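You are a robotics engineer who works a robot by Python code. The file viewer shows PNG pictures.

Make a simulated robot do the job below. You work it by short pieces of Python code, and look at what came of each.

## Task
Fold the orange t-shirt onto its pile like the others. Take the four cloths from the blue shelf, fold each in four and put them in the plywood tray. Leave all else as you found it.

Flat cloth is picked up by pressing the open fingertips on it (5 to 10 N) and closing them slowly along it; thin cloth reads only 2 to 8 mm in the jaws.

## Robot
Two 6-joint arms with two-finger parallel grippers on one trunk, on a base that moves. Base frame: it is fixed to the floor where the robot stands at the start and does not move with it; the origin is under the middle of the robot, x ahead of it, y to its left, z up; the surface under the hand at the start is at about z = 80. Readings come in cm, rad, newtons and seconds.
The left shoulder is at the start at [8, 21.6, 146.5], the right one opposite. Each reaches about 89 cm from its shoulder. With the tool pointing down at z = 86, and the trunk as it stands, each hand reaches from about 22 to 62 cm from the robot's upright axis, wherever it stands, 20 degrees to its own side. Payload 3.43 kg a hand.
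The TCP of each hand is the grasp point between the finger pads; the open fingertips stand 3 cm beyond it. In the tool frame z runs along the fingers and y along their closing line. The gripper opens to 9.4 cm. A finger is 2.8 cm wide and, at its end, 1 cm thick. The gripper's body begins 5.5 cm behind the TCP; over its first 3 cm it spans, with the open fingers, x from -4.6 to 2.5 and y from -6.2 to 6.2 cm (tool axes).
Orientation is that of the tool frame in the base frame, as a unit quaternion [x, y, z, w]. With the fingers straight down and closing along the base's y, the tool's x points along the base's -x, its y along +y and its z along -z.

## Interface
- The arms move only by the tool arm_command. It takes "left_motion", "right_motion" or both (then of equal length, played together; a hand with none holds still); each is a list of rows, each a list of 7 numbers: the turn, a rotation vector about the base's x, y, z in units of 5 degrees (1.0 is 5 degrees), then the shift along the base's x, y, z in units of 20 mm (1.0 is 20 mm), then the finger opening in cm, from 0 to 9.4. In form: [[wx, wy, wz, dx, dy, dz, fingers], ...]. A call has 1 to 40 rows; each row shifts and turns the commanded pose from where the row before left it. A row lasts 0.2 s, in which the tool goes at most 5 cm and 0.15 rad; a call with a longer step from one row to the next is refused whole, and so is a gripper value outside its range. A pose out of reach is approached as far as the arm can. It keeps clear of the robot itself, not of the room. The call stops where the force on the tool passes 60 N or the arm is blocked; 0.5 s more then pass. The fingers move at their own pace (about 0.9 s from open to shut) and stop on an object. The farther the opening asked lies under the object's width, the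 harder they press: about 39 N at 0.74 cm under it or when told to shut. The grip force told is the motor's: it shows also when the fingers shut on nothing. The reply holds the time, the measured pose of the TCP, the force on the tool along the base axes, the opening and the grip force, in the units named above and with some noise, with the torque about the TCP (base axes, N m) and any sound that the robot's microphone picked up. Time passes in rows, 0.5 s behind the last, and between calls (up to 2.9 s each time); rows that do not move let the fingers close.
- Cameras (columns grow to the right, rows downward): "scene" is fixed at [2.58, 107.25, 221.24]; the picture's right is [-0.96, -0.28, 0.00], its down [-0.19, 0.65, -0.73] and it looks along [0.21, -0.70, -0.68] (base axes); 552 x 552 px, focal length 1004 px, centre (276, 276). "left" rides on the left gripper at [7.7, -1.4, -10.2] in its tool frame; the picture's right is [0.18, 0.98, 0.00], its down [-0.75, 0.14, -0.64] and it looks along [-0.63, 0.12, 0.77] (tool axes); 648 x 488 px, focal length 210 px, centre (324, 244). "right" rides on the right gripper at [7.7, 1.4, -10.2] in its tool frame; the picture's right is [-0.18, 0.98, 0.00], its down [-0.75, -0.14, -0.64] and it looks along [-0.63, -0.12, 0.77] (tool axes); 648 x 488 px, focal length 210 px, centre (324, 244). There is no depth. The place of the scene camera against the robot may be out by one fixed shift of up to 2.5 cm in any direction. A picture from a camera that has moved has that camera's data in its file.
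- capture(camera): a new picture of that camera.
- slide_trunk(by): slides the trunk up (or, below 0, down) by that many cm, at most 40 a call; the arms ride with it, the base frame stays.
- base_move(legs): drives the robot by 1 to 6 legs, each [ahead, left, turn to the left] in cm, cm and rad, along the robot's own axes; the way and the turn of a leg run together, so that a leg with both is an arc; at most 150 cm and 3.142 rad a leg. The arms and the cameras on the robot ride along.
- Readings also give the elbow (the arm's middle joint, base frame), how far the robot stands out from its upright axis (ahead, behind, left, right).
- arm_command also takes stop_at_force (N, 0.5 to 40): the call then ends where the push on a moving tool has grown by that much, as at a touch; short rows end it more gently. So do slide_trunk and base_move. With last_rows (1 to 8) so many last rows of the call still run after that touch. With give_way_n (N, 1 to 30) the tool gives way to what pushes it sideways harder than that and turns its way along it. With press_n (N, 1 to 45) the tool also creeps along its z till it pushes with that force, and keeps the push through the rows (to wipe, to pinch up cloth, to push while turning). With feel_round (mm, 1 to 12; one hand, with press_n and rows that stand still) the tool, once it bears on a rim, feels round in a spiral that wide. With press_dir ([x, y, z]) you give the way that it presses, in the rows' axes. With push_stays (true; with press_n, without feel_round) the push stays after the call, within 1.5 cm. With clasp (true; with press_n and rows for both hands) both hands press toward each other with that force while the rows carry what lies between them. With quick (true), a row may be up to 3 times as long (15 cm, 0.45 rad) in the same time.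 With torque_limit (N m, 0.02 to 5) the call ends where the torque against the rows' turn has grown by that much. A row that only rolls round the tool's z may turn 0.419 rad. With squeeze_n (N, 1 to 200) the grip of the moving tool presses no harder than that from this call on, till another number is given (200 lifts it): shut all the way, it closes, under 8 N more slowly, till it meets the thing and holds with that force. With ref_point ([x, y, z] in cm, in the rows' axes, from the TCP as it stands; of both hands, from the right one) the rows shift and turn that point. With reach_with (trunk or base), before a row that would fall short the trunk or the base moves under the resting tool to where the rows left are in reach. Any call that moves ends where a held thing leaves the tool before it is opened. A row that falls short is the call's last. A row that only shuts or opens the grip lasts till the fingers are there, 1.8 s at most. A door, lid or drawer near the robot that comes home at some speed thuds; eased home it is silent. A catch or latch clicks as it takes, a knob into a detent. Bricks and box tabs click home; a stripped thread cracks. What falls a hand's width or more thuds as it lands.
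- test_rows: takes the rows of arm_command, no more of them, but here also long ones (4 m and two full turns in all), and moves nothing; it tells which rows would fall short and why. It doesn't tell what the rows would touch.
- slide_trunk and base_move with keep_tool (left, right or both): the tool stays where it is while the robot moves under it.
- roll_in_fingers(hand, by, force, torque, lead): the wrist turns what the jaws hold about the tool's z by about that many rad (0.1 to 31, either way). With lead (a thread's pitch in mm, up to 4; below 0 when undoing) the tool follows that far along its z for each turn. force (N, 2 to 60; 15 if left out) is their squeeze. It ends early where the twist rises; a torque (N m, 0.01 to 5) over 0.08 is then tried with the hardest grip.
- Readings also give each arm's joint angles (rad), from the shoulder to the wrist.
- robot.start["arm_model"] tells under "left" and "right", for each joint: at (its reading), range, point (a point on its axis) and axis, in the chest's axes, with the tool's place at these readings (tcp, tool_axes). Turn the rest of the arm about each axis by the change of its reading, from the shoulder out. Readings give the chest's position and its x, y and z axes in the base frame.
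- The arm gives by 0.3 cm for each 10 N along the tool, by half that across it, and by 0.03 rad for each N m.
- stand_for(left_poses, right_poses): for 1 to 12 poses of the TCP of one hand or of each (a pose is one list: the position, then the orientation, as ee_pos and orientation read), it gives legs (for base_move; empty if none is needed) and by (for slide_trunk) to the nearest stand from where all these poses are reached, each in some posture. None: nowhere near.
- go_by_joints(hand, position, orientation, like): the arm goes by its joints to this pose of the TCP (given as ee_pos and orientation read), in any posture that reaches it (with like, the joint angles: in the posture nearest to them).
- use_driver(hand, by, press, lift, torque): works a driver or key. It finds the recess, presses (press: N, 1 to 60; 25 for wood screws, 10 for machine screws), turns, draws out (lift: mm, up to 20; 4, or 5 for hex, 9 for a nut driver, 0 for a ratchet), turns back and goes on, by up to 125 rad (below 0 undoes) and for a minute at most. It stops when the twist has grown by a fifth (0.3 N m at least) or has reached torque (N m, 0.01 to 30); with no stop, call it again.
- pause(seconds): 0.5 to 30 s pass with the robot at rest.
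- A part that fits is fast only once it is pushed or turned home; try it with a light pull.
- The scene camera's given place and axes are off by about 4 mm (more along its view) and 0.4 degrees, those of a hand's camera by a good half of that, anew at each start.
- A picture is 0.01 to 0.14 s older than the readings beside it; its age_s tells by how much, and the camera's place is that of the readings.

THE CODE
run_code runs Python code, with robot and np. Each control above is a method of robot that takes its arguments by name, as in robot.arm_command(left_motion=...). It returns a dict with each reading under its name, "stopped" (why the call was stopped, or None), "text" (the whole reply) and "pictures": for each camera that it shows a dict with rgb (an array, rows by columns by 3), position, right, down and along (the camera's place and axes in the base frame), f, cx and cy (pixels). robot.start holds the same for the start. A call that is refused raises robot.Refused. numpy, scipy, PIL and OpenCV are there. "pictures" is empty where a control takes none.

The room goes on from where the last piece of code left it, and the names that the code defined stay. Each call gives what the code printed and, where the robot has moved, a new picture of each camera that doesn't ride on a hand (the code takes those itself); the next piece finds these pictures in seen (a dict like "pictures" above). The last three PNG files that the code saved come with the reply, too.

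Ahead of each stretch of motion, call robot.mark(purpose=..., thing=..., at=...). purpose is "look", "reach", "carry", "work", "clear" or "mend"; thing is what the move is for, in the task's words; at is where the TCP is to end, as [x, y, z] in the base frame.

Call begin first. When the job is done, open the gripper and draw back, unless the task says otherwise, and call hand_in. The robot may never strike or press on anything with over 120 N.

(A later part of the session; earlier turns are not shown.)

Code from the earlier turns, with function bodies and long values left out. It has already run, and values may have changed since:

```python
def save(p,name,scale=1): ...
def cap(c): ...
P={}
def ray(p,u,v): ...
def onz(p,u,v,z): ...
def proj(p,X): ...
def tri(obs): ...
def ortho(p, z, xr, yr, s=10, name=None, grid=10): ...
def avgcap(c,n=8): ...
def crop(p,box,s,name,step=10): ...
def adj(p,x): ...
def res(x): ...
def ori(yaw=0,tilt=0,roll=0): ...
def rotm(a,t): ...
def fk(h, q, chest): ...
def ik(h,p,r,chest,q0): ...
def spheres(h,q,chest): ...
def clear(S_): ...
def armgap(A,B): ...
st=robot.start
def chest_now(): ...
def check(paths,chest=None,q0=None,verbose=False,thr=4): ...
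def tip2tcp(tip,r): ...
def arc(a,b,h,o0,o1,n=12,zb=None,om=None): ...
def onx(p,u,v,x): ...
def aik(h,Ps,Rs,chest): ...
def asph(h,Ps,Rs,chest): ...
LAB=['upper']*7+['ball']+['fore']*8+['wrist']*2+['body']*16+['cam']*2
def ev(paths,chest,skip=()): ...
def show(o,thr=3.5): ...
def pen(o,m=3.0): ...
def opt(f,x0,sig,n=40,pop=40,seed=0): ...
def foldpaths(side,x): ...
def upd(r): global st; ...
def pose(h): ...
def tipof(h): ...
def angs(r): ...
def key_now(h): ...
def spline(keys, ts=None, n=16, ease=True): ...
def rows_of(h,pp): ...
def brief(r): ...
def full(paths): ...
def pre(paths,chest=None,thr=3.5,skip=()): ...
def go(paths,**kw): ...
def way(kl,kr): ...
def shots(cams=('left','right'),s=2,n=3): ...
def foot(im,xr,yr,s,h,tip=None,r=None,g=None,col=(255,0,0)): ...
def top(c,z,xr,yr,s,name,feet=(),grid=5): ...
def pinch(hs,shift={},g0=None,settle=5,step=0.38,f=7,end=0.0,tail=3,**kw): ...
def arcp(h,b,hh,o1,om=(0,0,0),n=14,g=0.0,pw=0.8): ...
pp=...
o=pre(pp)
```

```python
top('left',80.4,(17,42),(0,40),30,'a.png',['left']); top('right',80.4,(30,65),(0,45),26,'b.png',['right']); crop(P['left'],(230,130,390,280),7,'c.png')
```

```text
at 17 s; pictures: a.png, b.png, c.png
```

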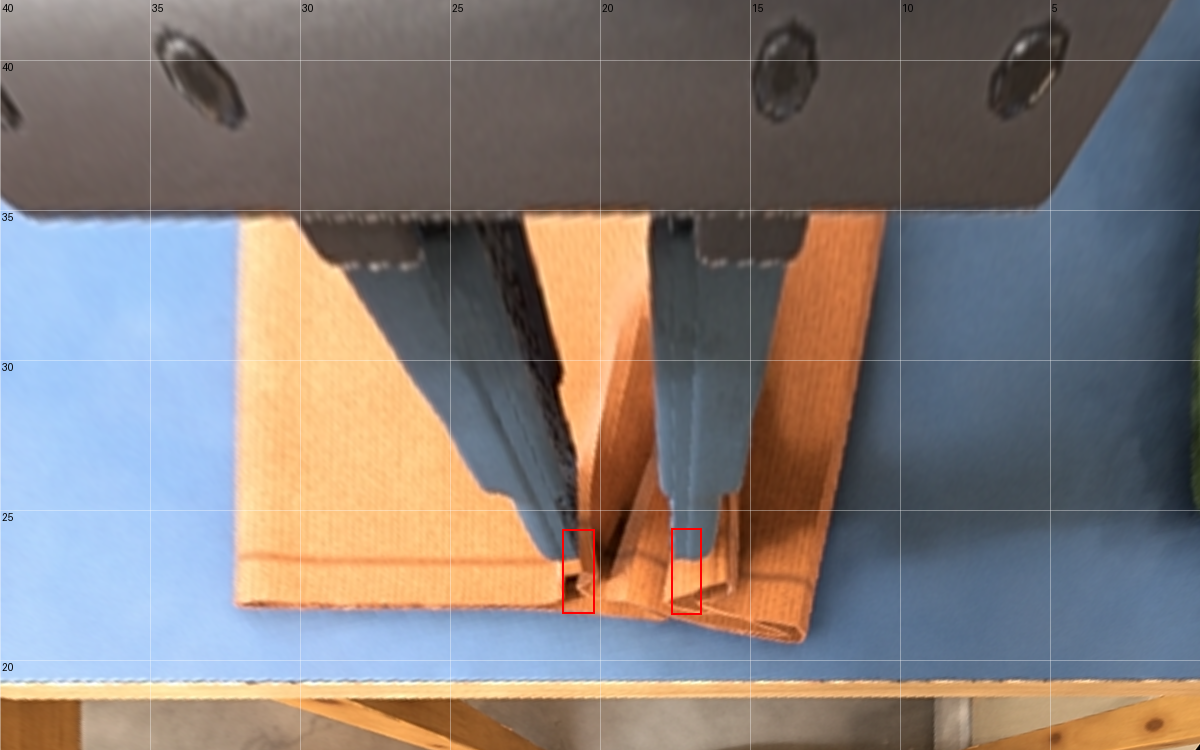

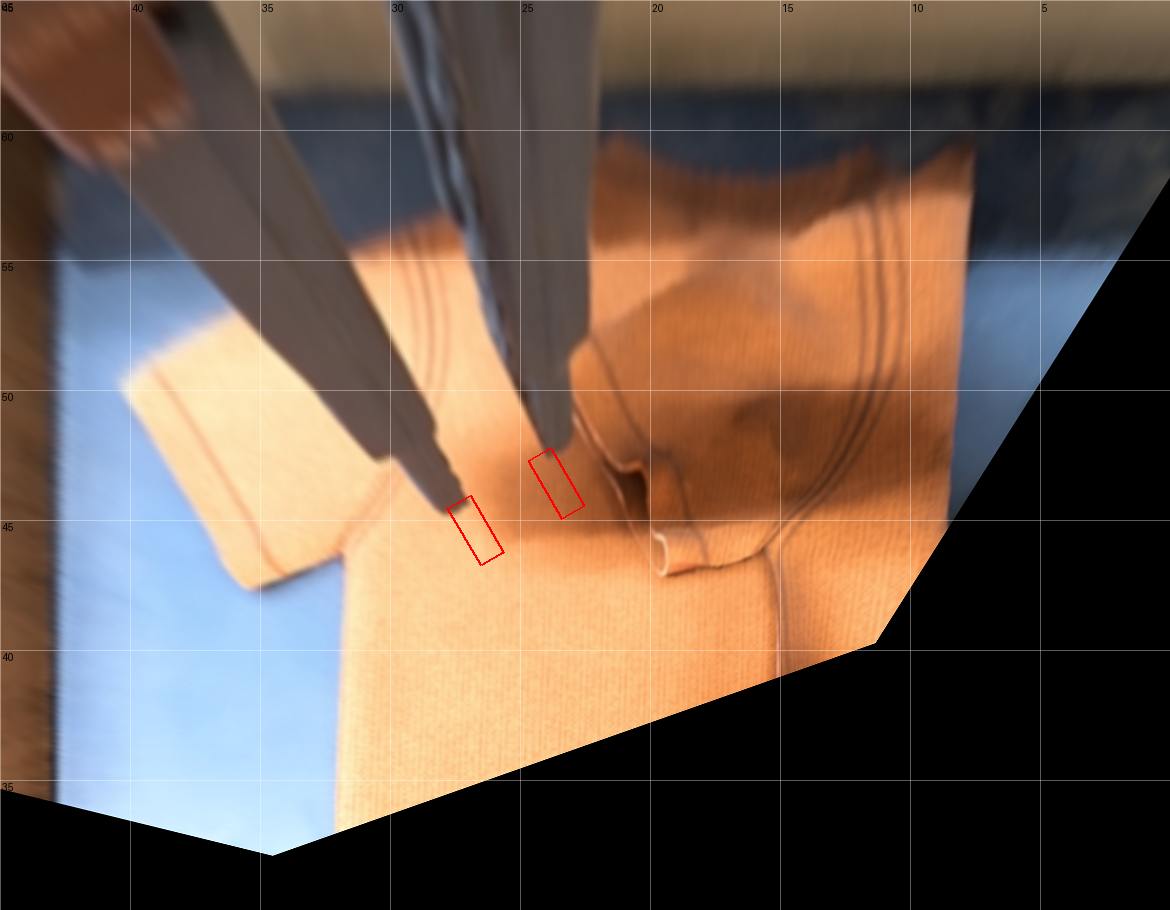

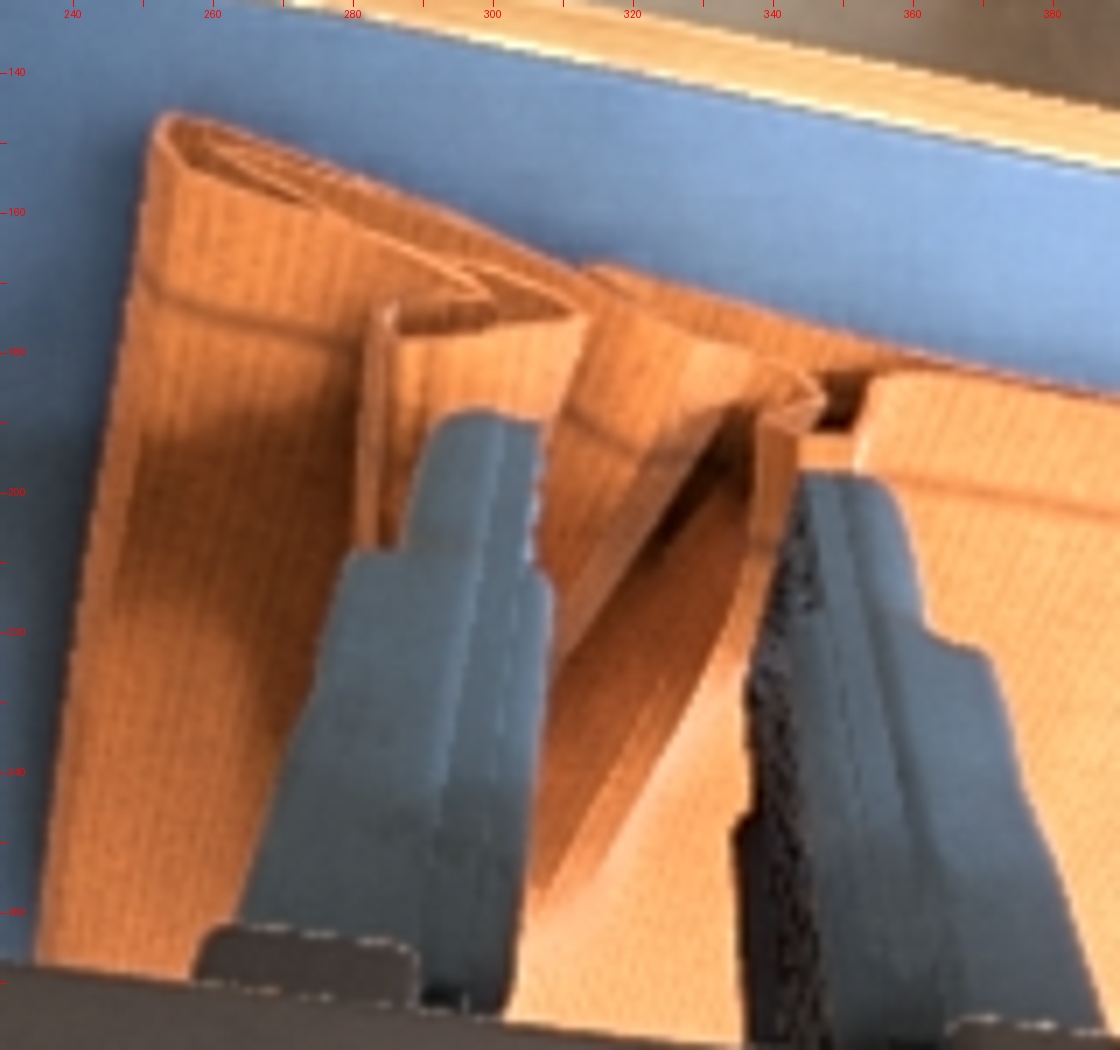

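```python
robot.mark(purpose='mend',thing='orange t-shirt: draw the pleat out of the hem',at=[23.2,9.8,83.5])
pp={'left':spline([key_now('left'),[22.7,15.2,83.3,0,2,0,0.0],[22.6,14.3,82.2,0,1,0,0.0],[22.6,14.3,80.9,0,1,0,0.0]],[0,.5,.72,1],n=8)}
pre(pp); go(pp)
rows=[[0]*7]*2+[[0,0,0,0.6/2/8,-4.6/2/8,0,0]]*8
r=upd(robot.arm_command(left_motion=rows,press_n=4)); brief(r)
shots(['left']); top('left',80.4,(17,42),(0,40),30,'a.png',['left']); crop(P['left'],(260,130,420,280),7,'c.png')
```

```text
{'r:shelf': (2.3, 0, 'ball'), 'arms': (0.8, 8, 'ball/fore')}
   left rows 8 max step 1.11 0.015
t 19.1 stopped: None chest [2.0000e-02 1.0000e-02 1.3602e+02 0.0000e+00]
  left tip [22.65 14.33 80.87] ang [ 0.3  1.1 -0.1] F [-0.6, 0.8, 1.8] gap 0.0 grip 30.5
  right tip [45.54 25.18 83.2 ] ang [30.1 24.1  0.1] F [-0.5, -0.7, -1.8] gap 2.58 grip 0.1
  >> left joints allow a turn about the tool's z of: [3.491, -2.443]
t 20.4 stopped: None chest [3.0000e-02 1.0000e-02 1.3602e+02 0.0000e+00]
  left tip [22.88 12.77 80.65] ang [ 0.3  1.3 -0.1] F [-0.7, 1.3, 1.1] gap 0.0 grip 30.8
  right tip [45.55 25.17 83.2 ] ang [30.1 24.1  0.1] F [-0.4, -0.6, -1.8] gap 2.58 grip 0.1
  >> left hand out of reach, approached as far as the arm can: row 5 (row 5: the arm would meet the robot's body; short by 0.2 cm and 0.0 rad)
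  >> left joints allow a turn about the tool's z of: [3.491, -2.443]
at 20 s; pictures: scene, left.png, a.png, c.png
```

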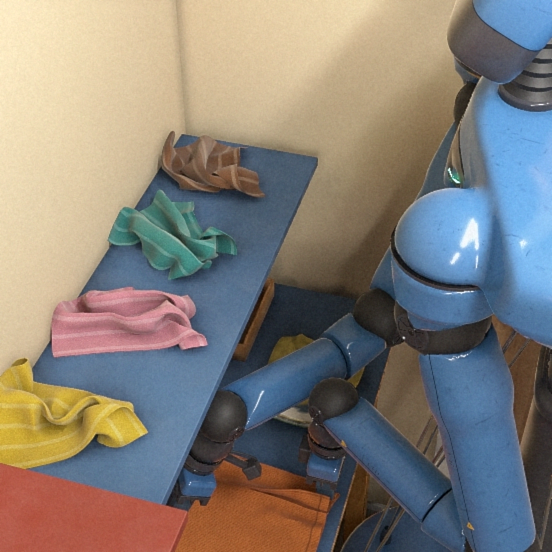

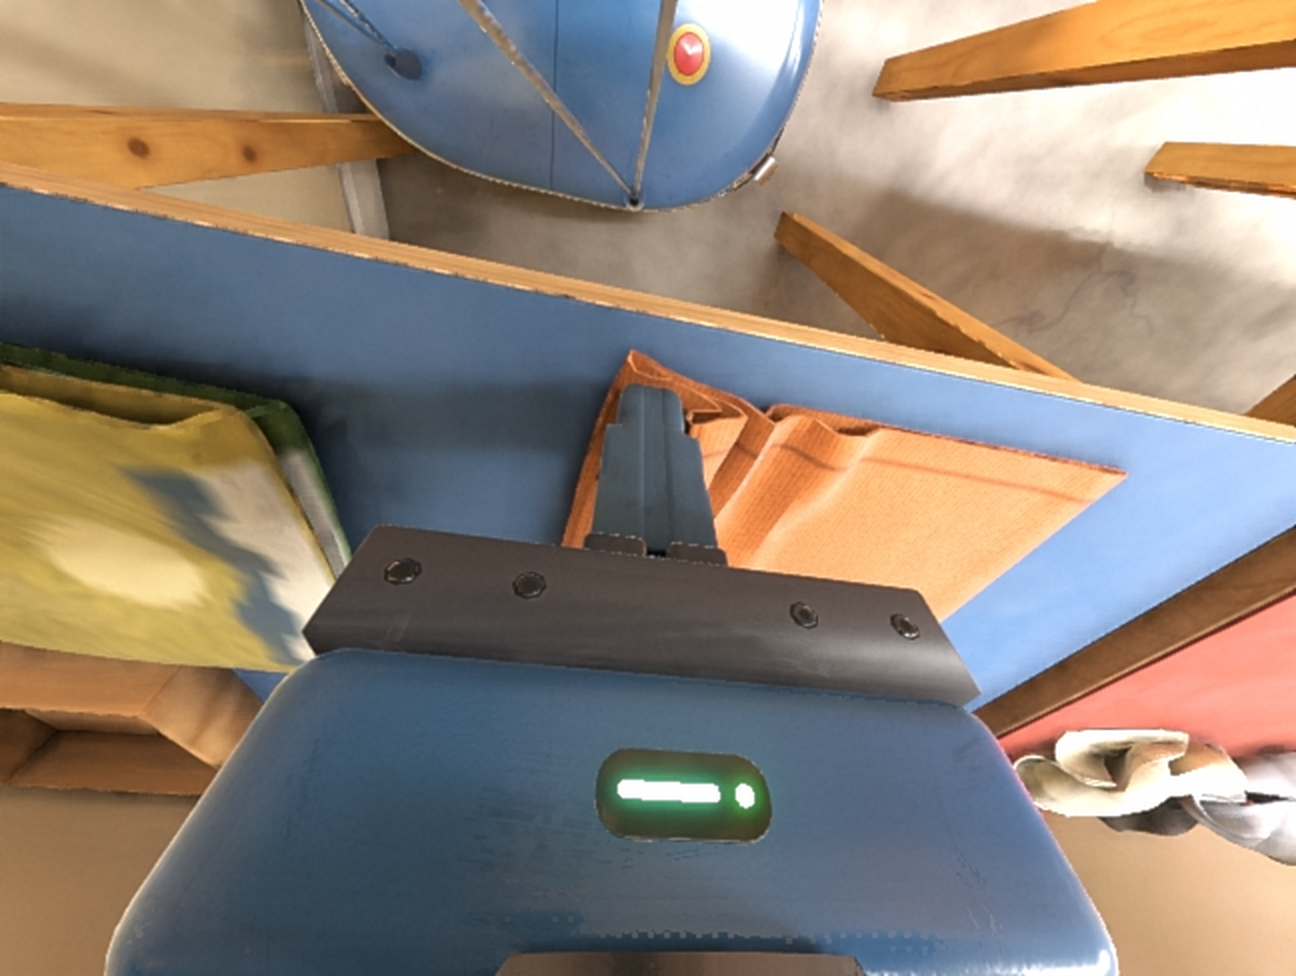

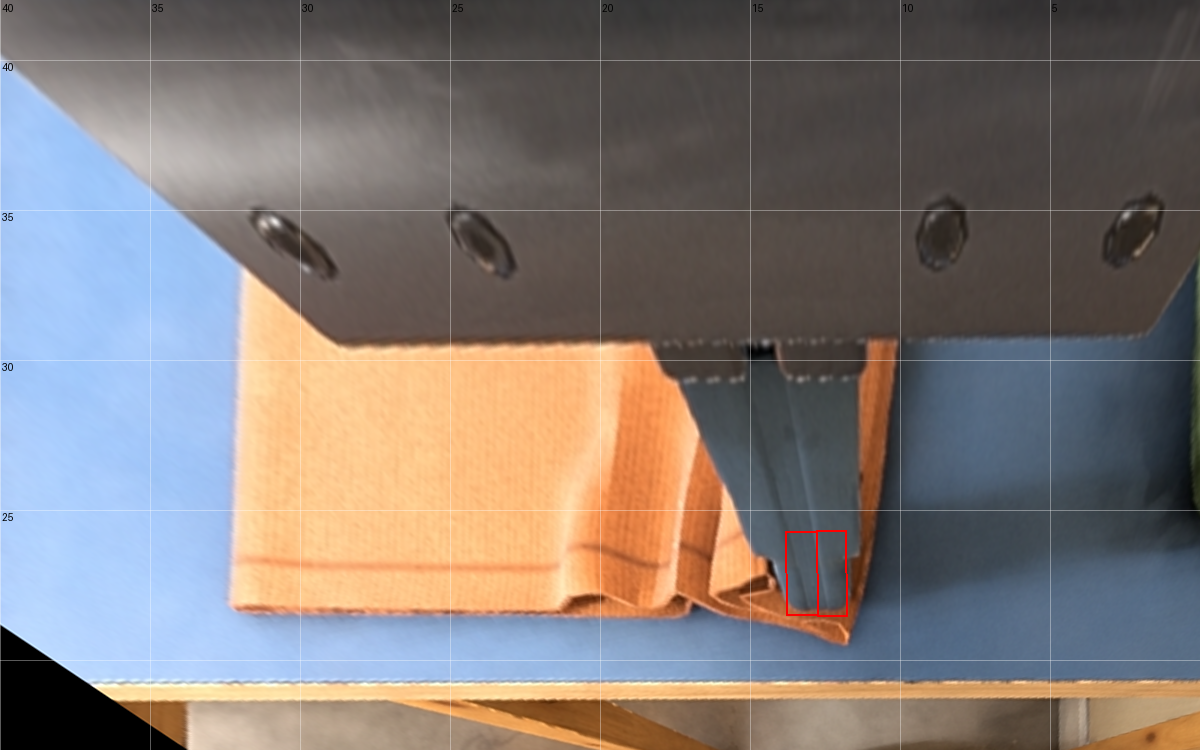

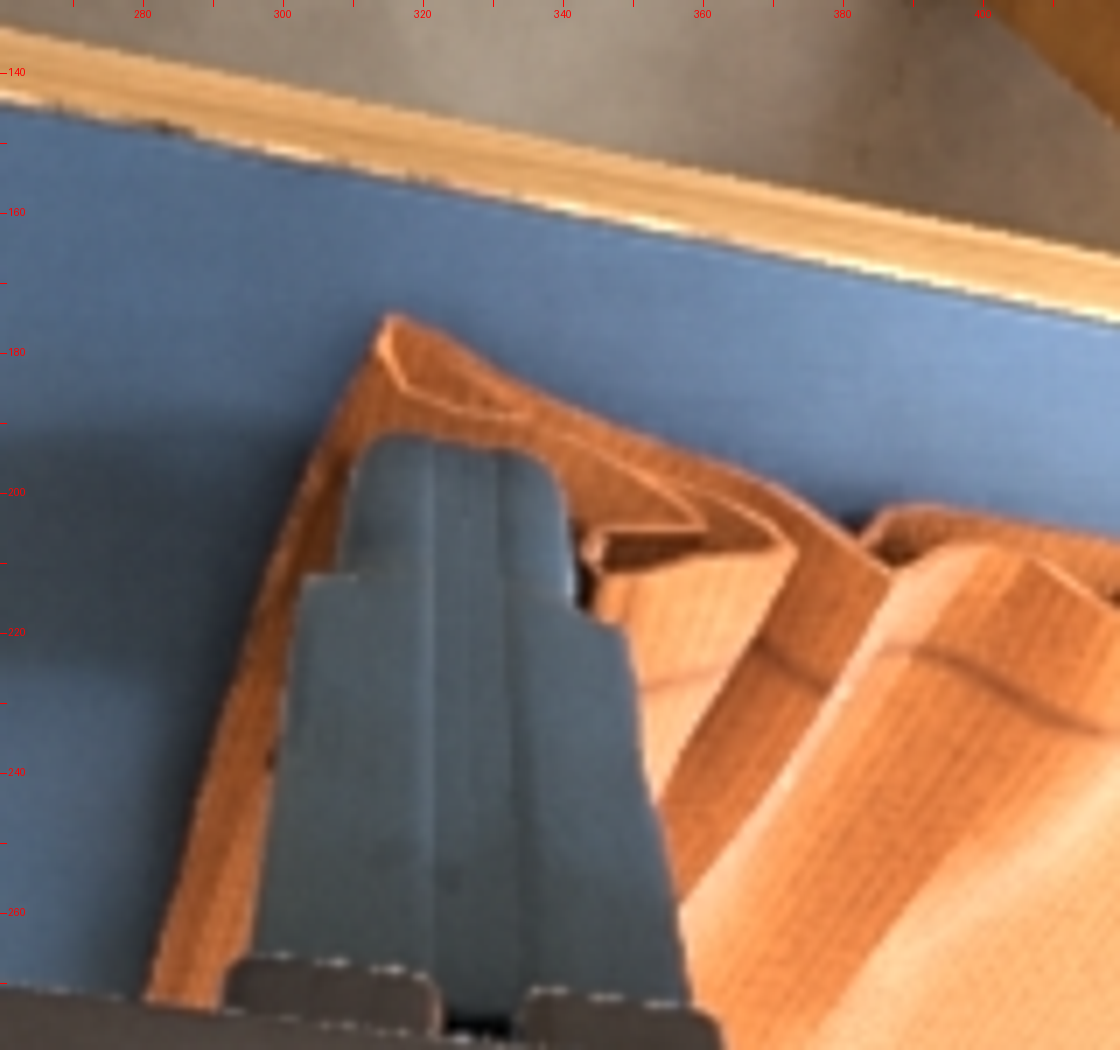

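```python
def safe(paths,lim=1.3,skip=(),**kw):
    o=pre(paths,skip=skip)
    bad={k:v for k,v in o.items() if (v[0]<(lim if k.split(':')[-1] not in('joint','dq','reach') else 0.2)) and v[1]>0}
    if bad: print('NOT RUN',bad); return None
    return go(paths,**kw)
pp={'left':spline([key_now('left'),[23.4,9.6,80.8,0,0,-20,0.0]],n=8)}
r=safe(pp)
shots(['left']); top('left',80.4,(17,42),(0,40),30,'a.png',['left']); crop(P['left'],(260,130,420,280),7,'c.png')
```

```text
{'r:shelf': (2.3, 0, 'ball'), 'arms': (-0.2, 0, 'ball/fore')}
   left rows 8 max step 0.36 0.056
t 22.3 stopped: None chest [2.0000e-02 2.0000e-02 1.3602e+02 0.0000e+00]
  left tip [23.45  9.6  80.83] ang [ -0.3   0.1 -19.8] F [0.7, 3.0, 3.1] gap 0.0 grip 30.1
  right tip [45.54 25.18 83.2 ] ang [30.1 24.1  0.1] F [-0.5, -0.6, -1.9] gap 2.58 grip 0.1
  >> left joints allow a turn about the tool's z of: [3.142, -2.618]
at 22 s; pictures: scene, left.png, a.png, c.png
```

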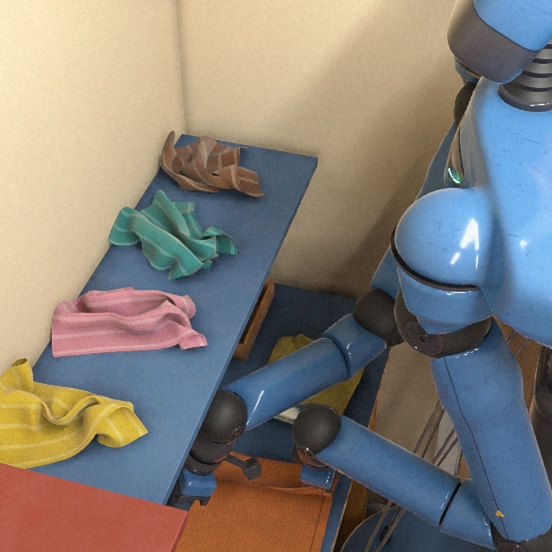

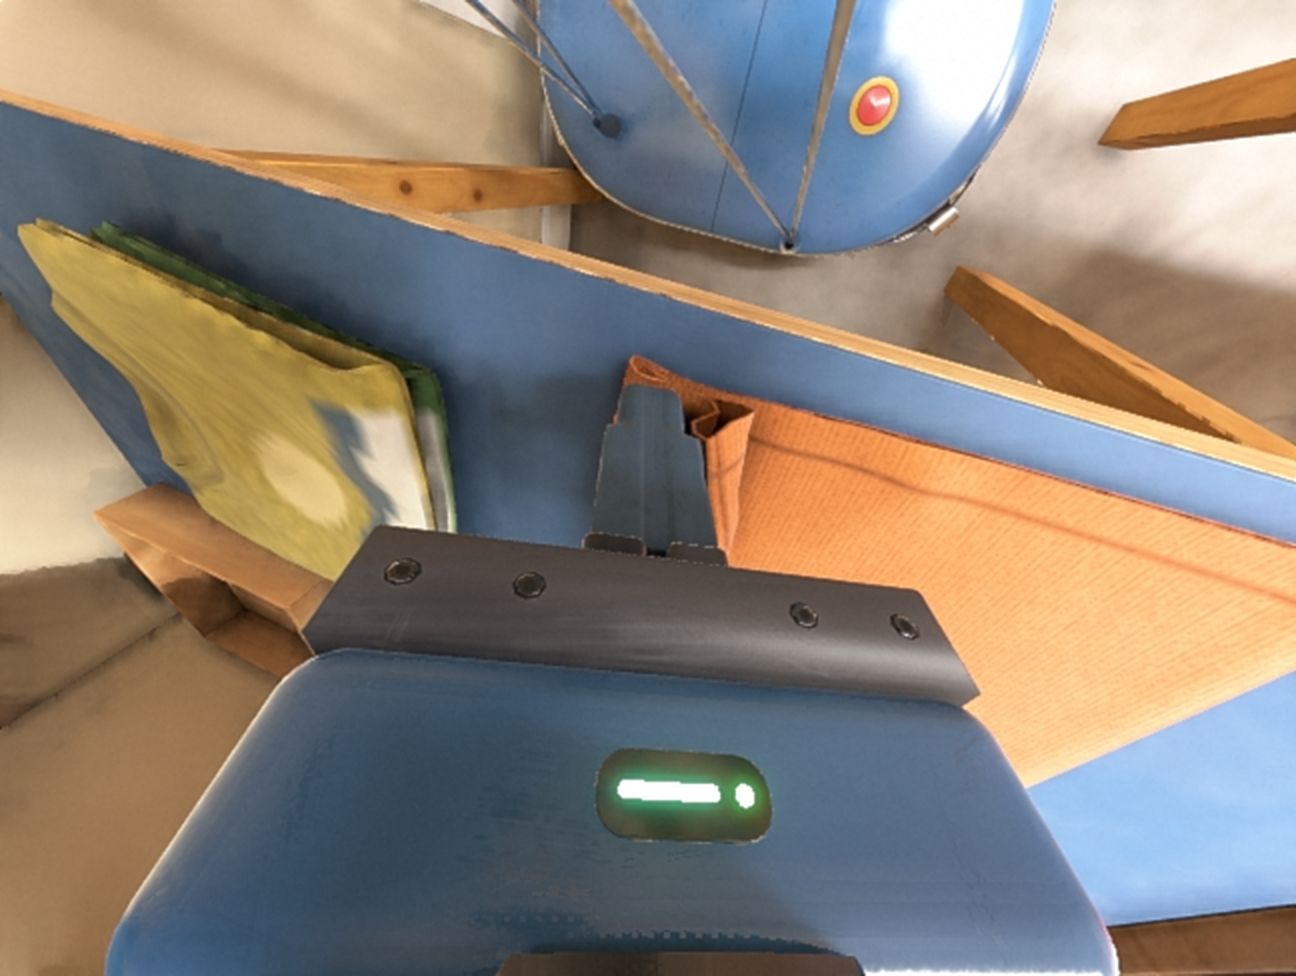

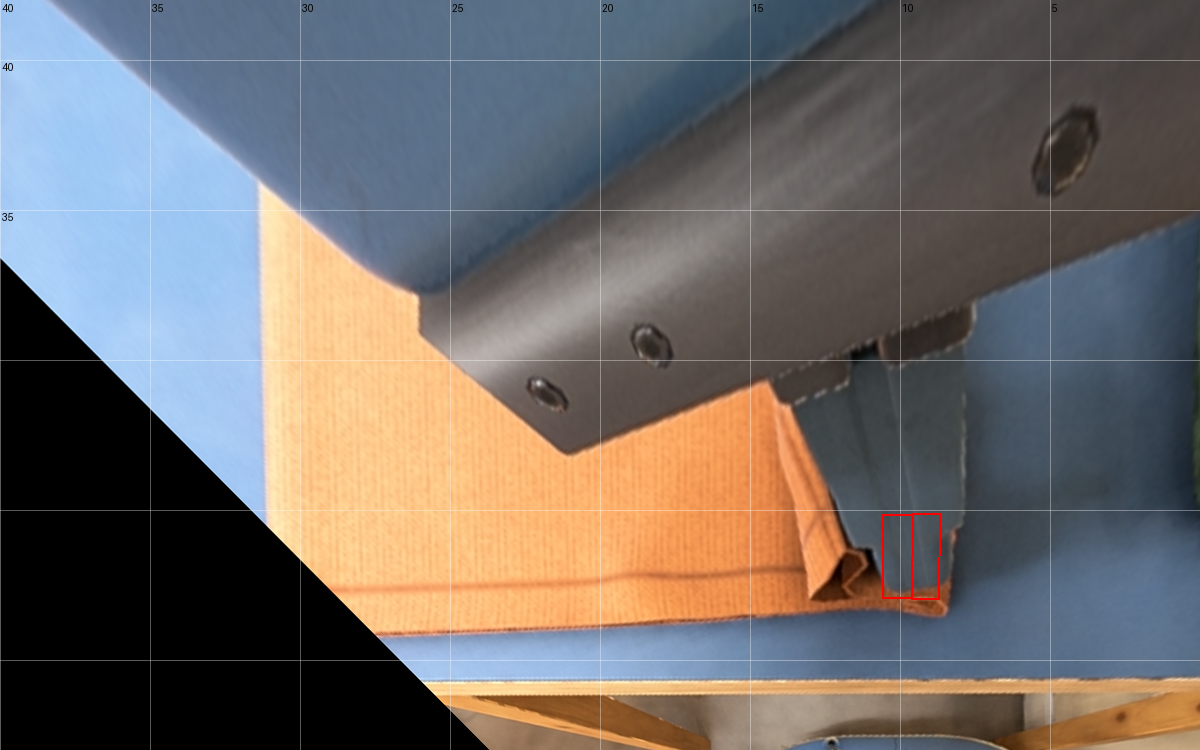

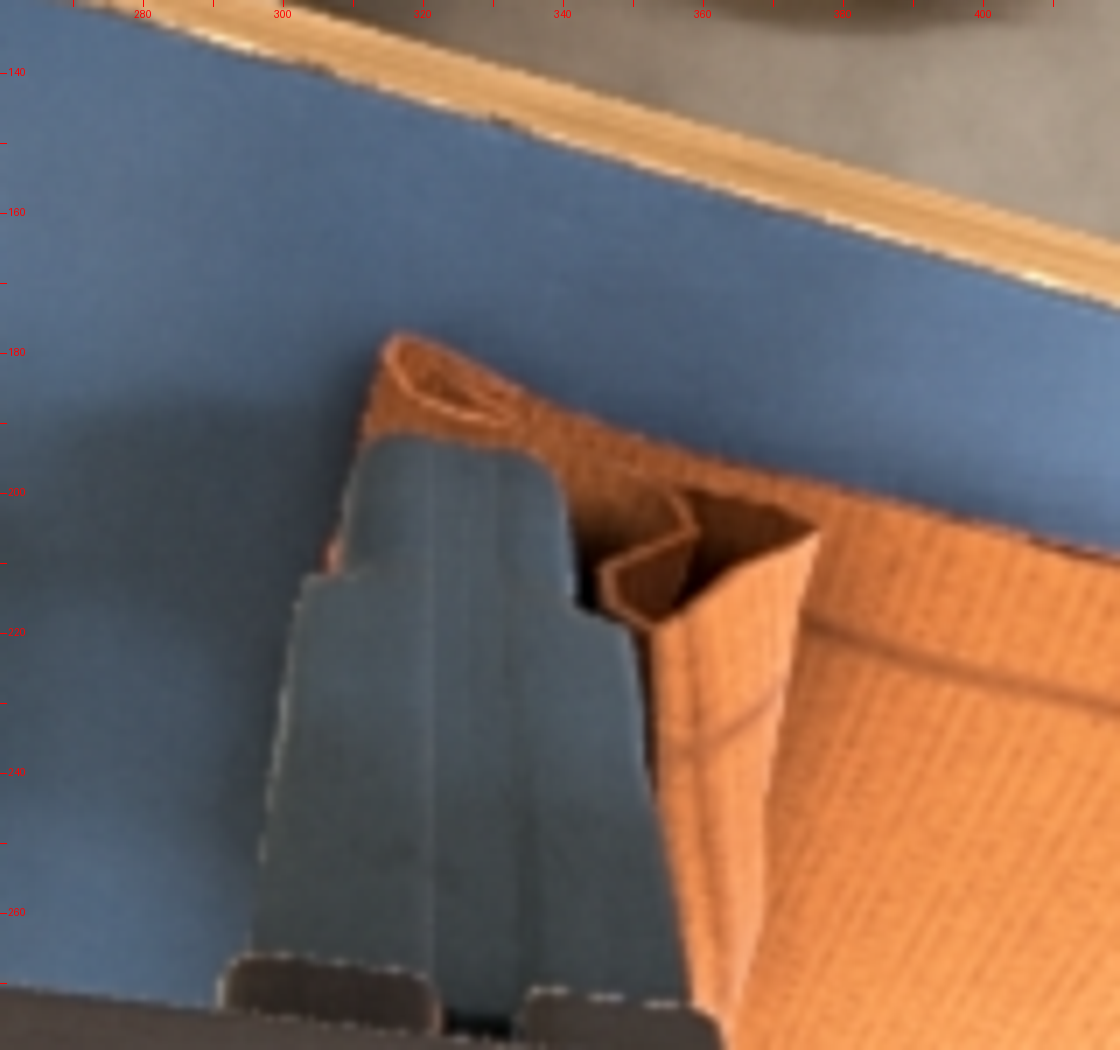

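```python
robot.mark(purpose='reach',thing='orange t-shirt: left hem corner (tipping the curl over on the way)',at=[22.6,29.3,85])
pp={'left':spline([key_now('left'),[23.4,9.9,81.75,0,0,-20,0.0],[23.4,12.5,81.9,0,0,-14,0.0],[23.4,15.5,82.1,0,1,-8,0.0],[23,23,83.3,0,3,-2,2.0],[22.6,29.3,82.4,0,3,0,2.8]],[0,.14,.3,.46,.72,1],n=18)}
r=safe(pp,lim=0.5)
shots(['left']); top('left',80.3,(17,42),(2,42),30,'a.png',['left']); crop(P['left'],(60,60,380,280),4,'c.png')
```

```text
{'r:shelf': (2.3, 0, 'ball'), 'arms': (1.5, 0, 'ball/fore')}
   left rows 18 max step 2.19 0.054
t 25.6 stopped: None chest [0.0000e+00 2.0000e-02 1.3602e+02 0.0000e+00]
  left tip [22.86 24.65 83.17] ang [-0.1  2.6 -1.5] F [0.1, -1.4, 1.3] gap 2.49 grip 0.1
  right tip [45.53 25.18 83.21] ang [30.1 24.1  0.1] F [-0.5, -0.7, -1.8] gap 2.58 grip 0.1
  >> left hand out of reach, approached as far as the arm can: row 14 (row 14: the arm would meet the robot's body; short by 1.2 cm and 0.0 rad)
  >> left joints allow a turn about the tool's z of: [2.618, -3.142]
at 26 s; pictures: scene, left.png, a.png, c.png
```

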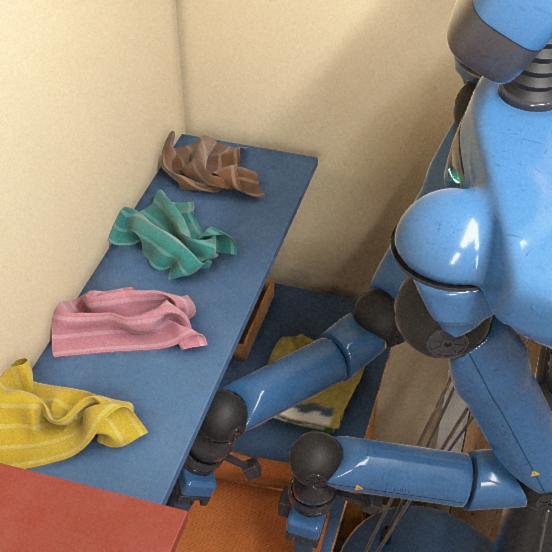

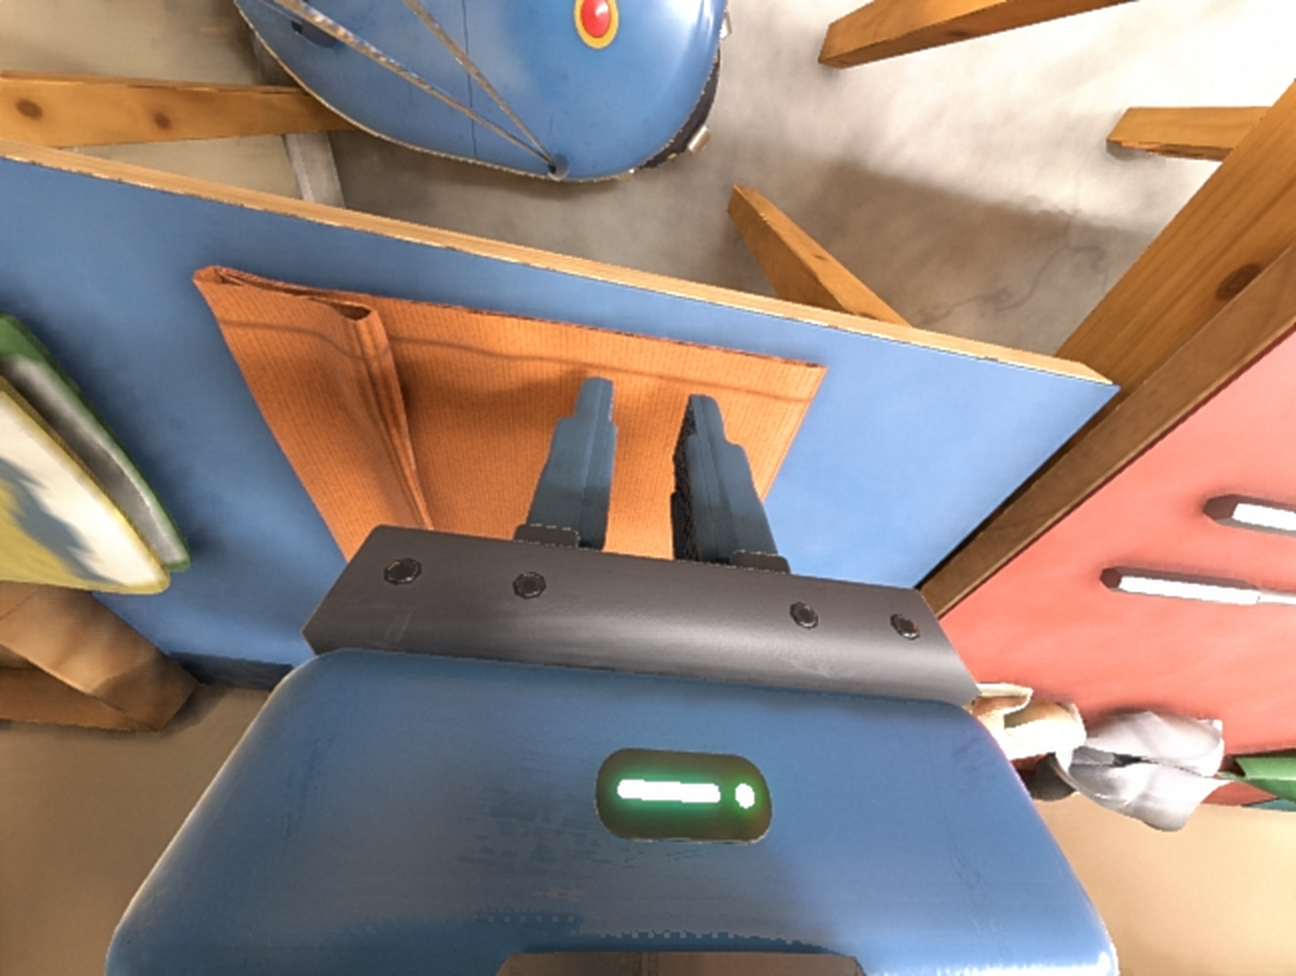

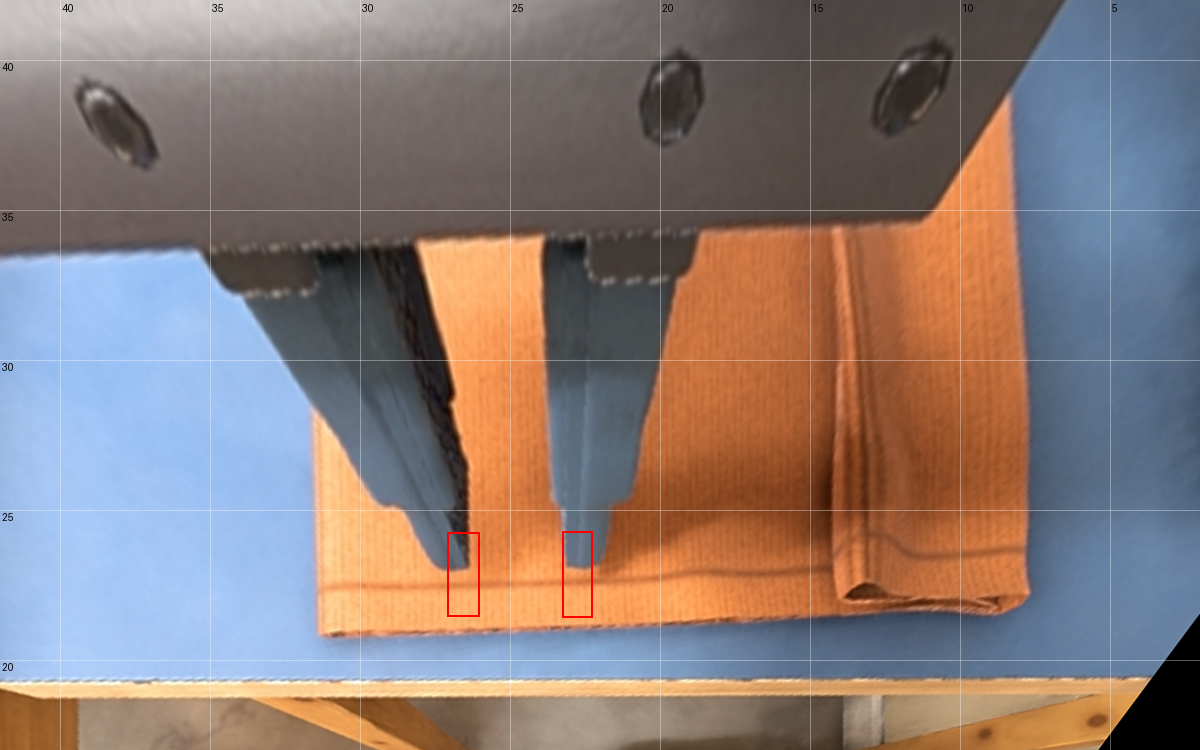

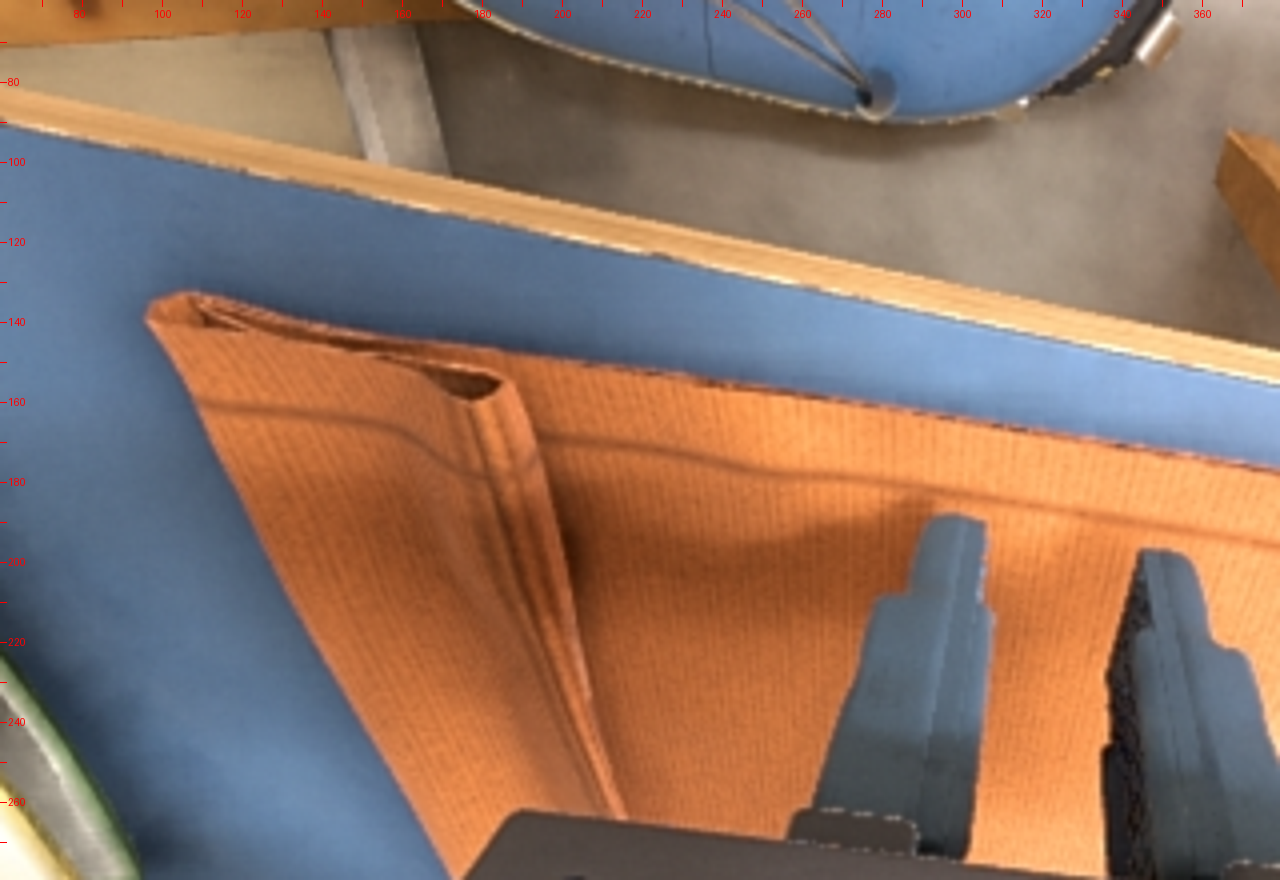

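```python
print(st['left_elbow'],st['left_joint angles'],st['robot x, y, heading'],st['stands out'])
for a in np.linspace(0,1,5):
    ch=(-1*a,7*a,136,0.25*a); print(np.round(ch,2),end=' '); show(ev({h:[(*pose(h),0)] for h in ['left','right']},ch),5)
_ev=ev
def ev(paths,chest,skip=()):
    out=_ev(paths,chest,skip)
    for h,pp in paths.items():
        Ps=np.array([p[0] for p in pp]); Rs=np.array([p[1].as_matrix() for p in pp])
        q,mg,reach,C,rad=asph(h,Ps,Rs,chest); c,s=np.cos(chest[3]),np.sin(chest[3]); D=C[:,3:]-np.array(chest[:3])
        X=D[...,0]*c+D[...,1]*s; Y=-D[...,0]*s+D[...,1]*c
        d=np.hypot(np.maximum(0,X-TRUNK[0]),np.maximum(0,np.abs(Y)-TRUNK[1]))-rad[3:]
        i,j=np.unravel_index(d.argmin(),d.shape); out[h[0]+':trunk']=(d.min(),i,LAB[j+3])
    return out
TRUNK=[-5,12.0]
show(ev({h:[(*pose(h),0)] for h in ['left','right']},chest_now()),8)
```

```text
[-9.0, 17.0, 104.1] [0.262, -0.606, 0.0, 2.372, 0.038, -1.728, -0.258] [-0.25, 0.03, -0.004] [48.0, 33.0, 30.0, 31.0]
[ -0.   0. 136.   0.] {'l:joint': (3.9, 0, 'j4'), 'r:shelf': (2.3, 0, 'ball')}
[-2.50e-01  1.75e+00  1.36e+02  6.00e-02] {'l:joint': (4.2, 0, 'j4'), 'r:shelf': (2.3, 0, 'ball')}
[-5.00e-01  3.50e+00  1.36e+02  1.20e-01] {'l:joint': (4.8, 0, 'j4'), 'r:shelf': (2.3, 0, 'ball')}
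[ -0.75   5.25 136.     0.19] {'l:joint': (4.4, 0, 'j6'), 'r:shelf': (2.3, 0, 'ball')}
[ -1.     7.   136.     0.25] {'l:joint': (4.0, 0, 'j6'), 'r:shelf': (2.3, 0, 'ball')}
{'l:joint': (3.9, 0, 'j4'), 'r:shelf': (2.3, 0, 'ball'), 'r:side': (7.7, 0, 'upper'), 'arms': (5.0, 0, 'body/cam'), 'l:trunk': (-0.5, 0, 'upper')}
at 26 s; pictures: none, as the robot has not moved
```

```python
robot.mark(purpose='reach',thing='orange t-shirt: left hem corner and left sleeve',at=[48.2,36.6,84.7])
# an arc: way is along the robot's own axes while it turns
def leg_to(x,y,hd):
    c=chest_now(); d=np.array([x-c[0],y-c[1]]); th=hd-c[3]; a=c[3]+th/2
    k=1 if abs(th)<1e-4 else (th/2)/np.sin(th/2)
    return [float(k*(d[0]*np.cos(a)+d[1]*np.sin(a))),float(k*(-d[0]*np.sin(a)+d[1]*np.cos(a))),float(th)]
lg=leg_to(-1,7,0.25); print(lg)
r=upd(robot.base_move(legs=[lg],keep_tool='both')); brief(r); print(st['robot x, y, heading'])
pp={'left':spline([key_now('left'),[22.5,29.1,81.7,0,2,0,2.8]],n=10),'right':spline([key_now('right'),[47,31,83.2,28,22,0,2.8],[48.3,36.4,81.8,27,14,0,2.8]],n=10)}
r=safe(pp)
shots(); top('left',80.3,(17,42),(2,42),30,'a.png',['left']); top('right',80.3,(35,65),(8,48),28,'b.png',['right'])
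```

```text
[-0.12228623323337623, 7.068607907968968, 0.25]
t 28.1 stopped: None chest [ -0.99   7.12 136.02   0.25]
  left tip [22.89 24.73 83.19] ang [ 0.   2.9 -1.4] F [-0.7, 2.2, -0.4] gap 2.49 grip 0.0
  right tip [45.55 25.15 83.24] ang [30.1 24.  -0. ] F [1.4, -0.5, -0.1] gap 2.58 grip 0.0
[-1.05, 7.11, 0.246]
{'r:shelf': (2.0, 6, 'ball'), 'r:brk2': (2.7, 10, 'ball')}
   left rows 10 max step 0.59 0.004
   right rows 10 max step 1.55 0.034
t 30.6 stopped: None chest [ -0.95   7.09 136.02   0.25]
  left tip [22.55 29.05 81.7 ] ang [-0.1  1.9 -0.3] F [0.1, 0.9, 1.4] gap 2.79 grip 0.0
  right tip [48.29 36.33 81.83] ang [26.9 13.9 -0. ] F [0.2, -1.8, -1.6] gap 2.88 grip 0.1
  >> left joints allow a turn about the tool's z of: [2.967, -2.967]
  >> right joints allow a turn about the tool's z of: [2.443, -3.491]
at 31 s; pictures: scene, right.png, a.png, b.png
```

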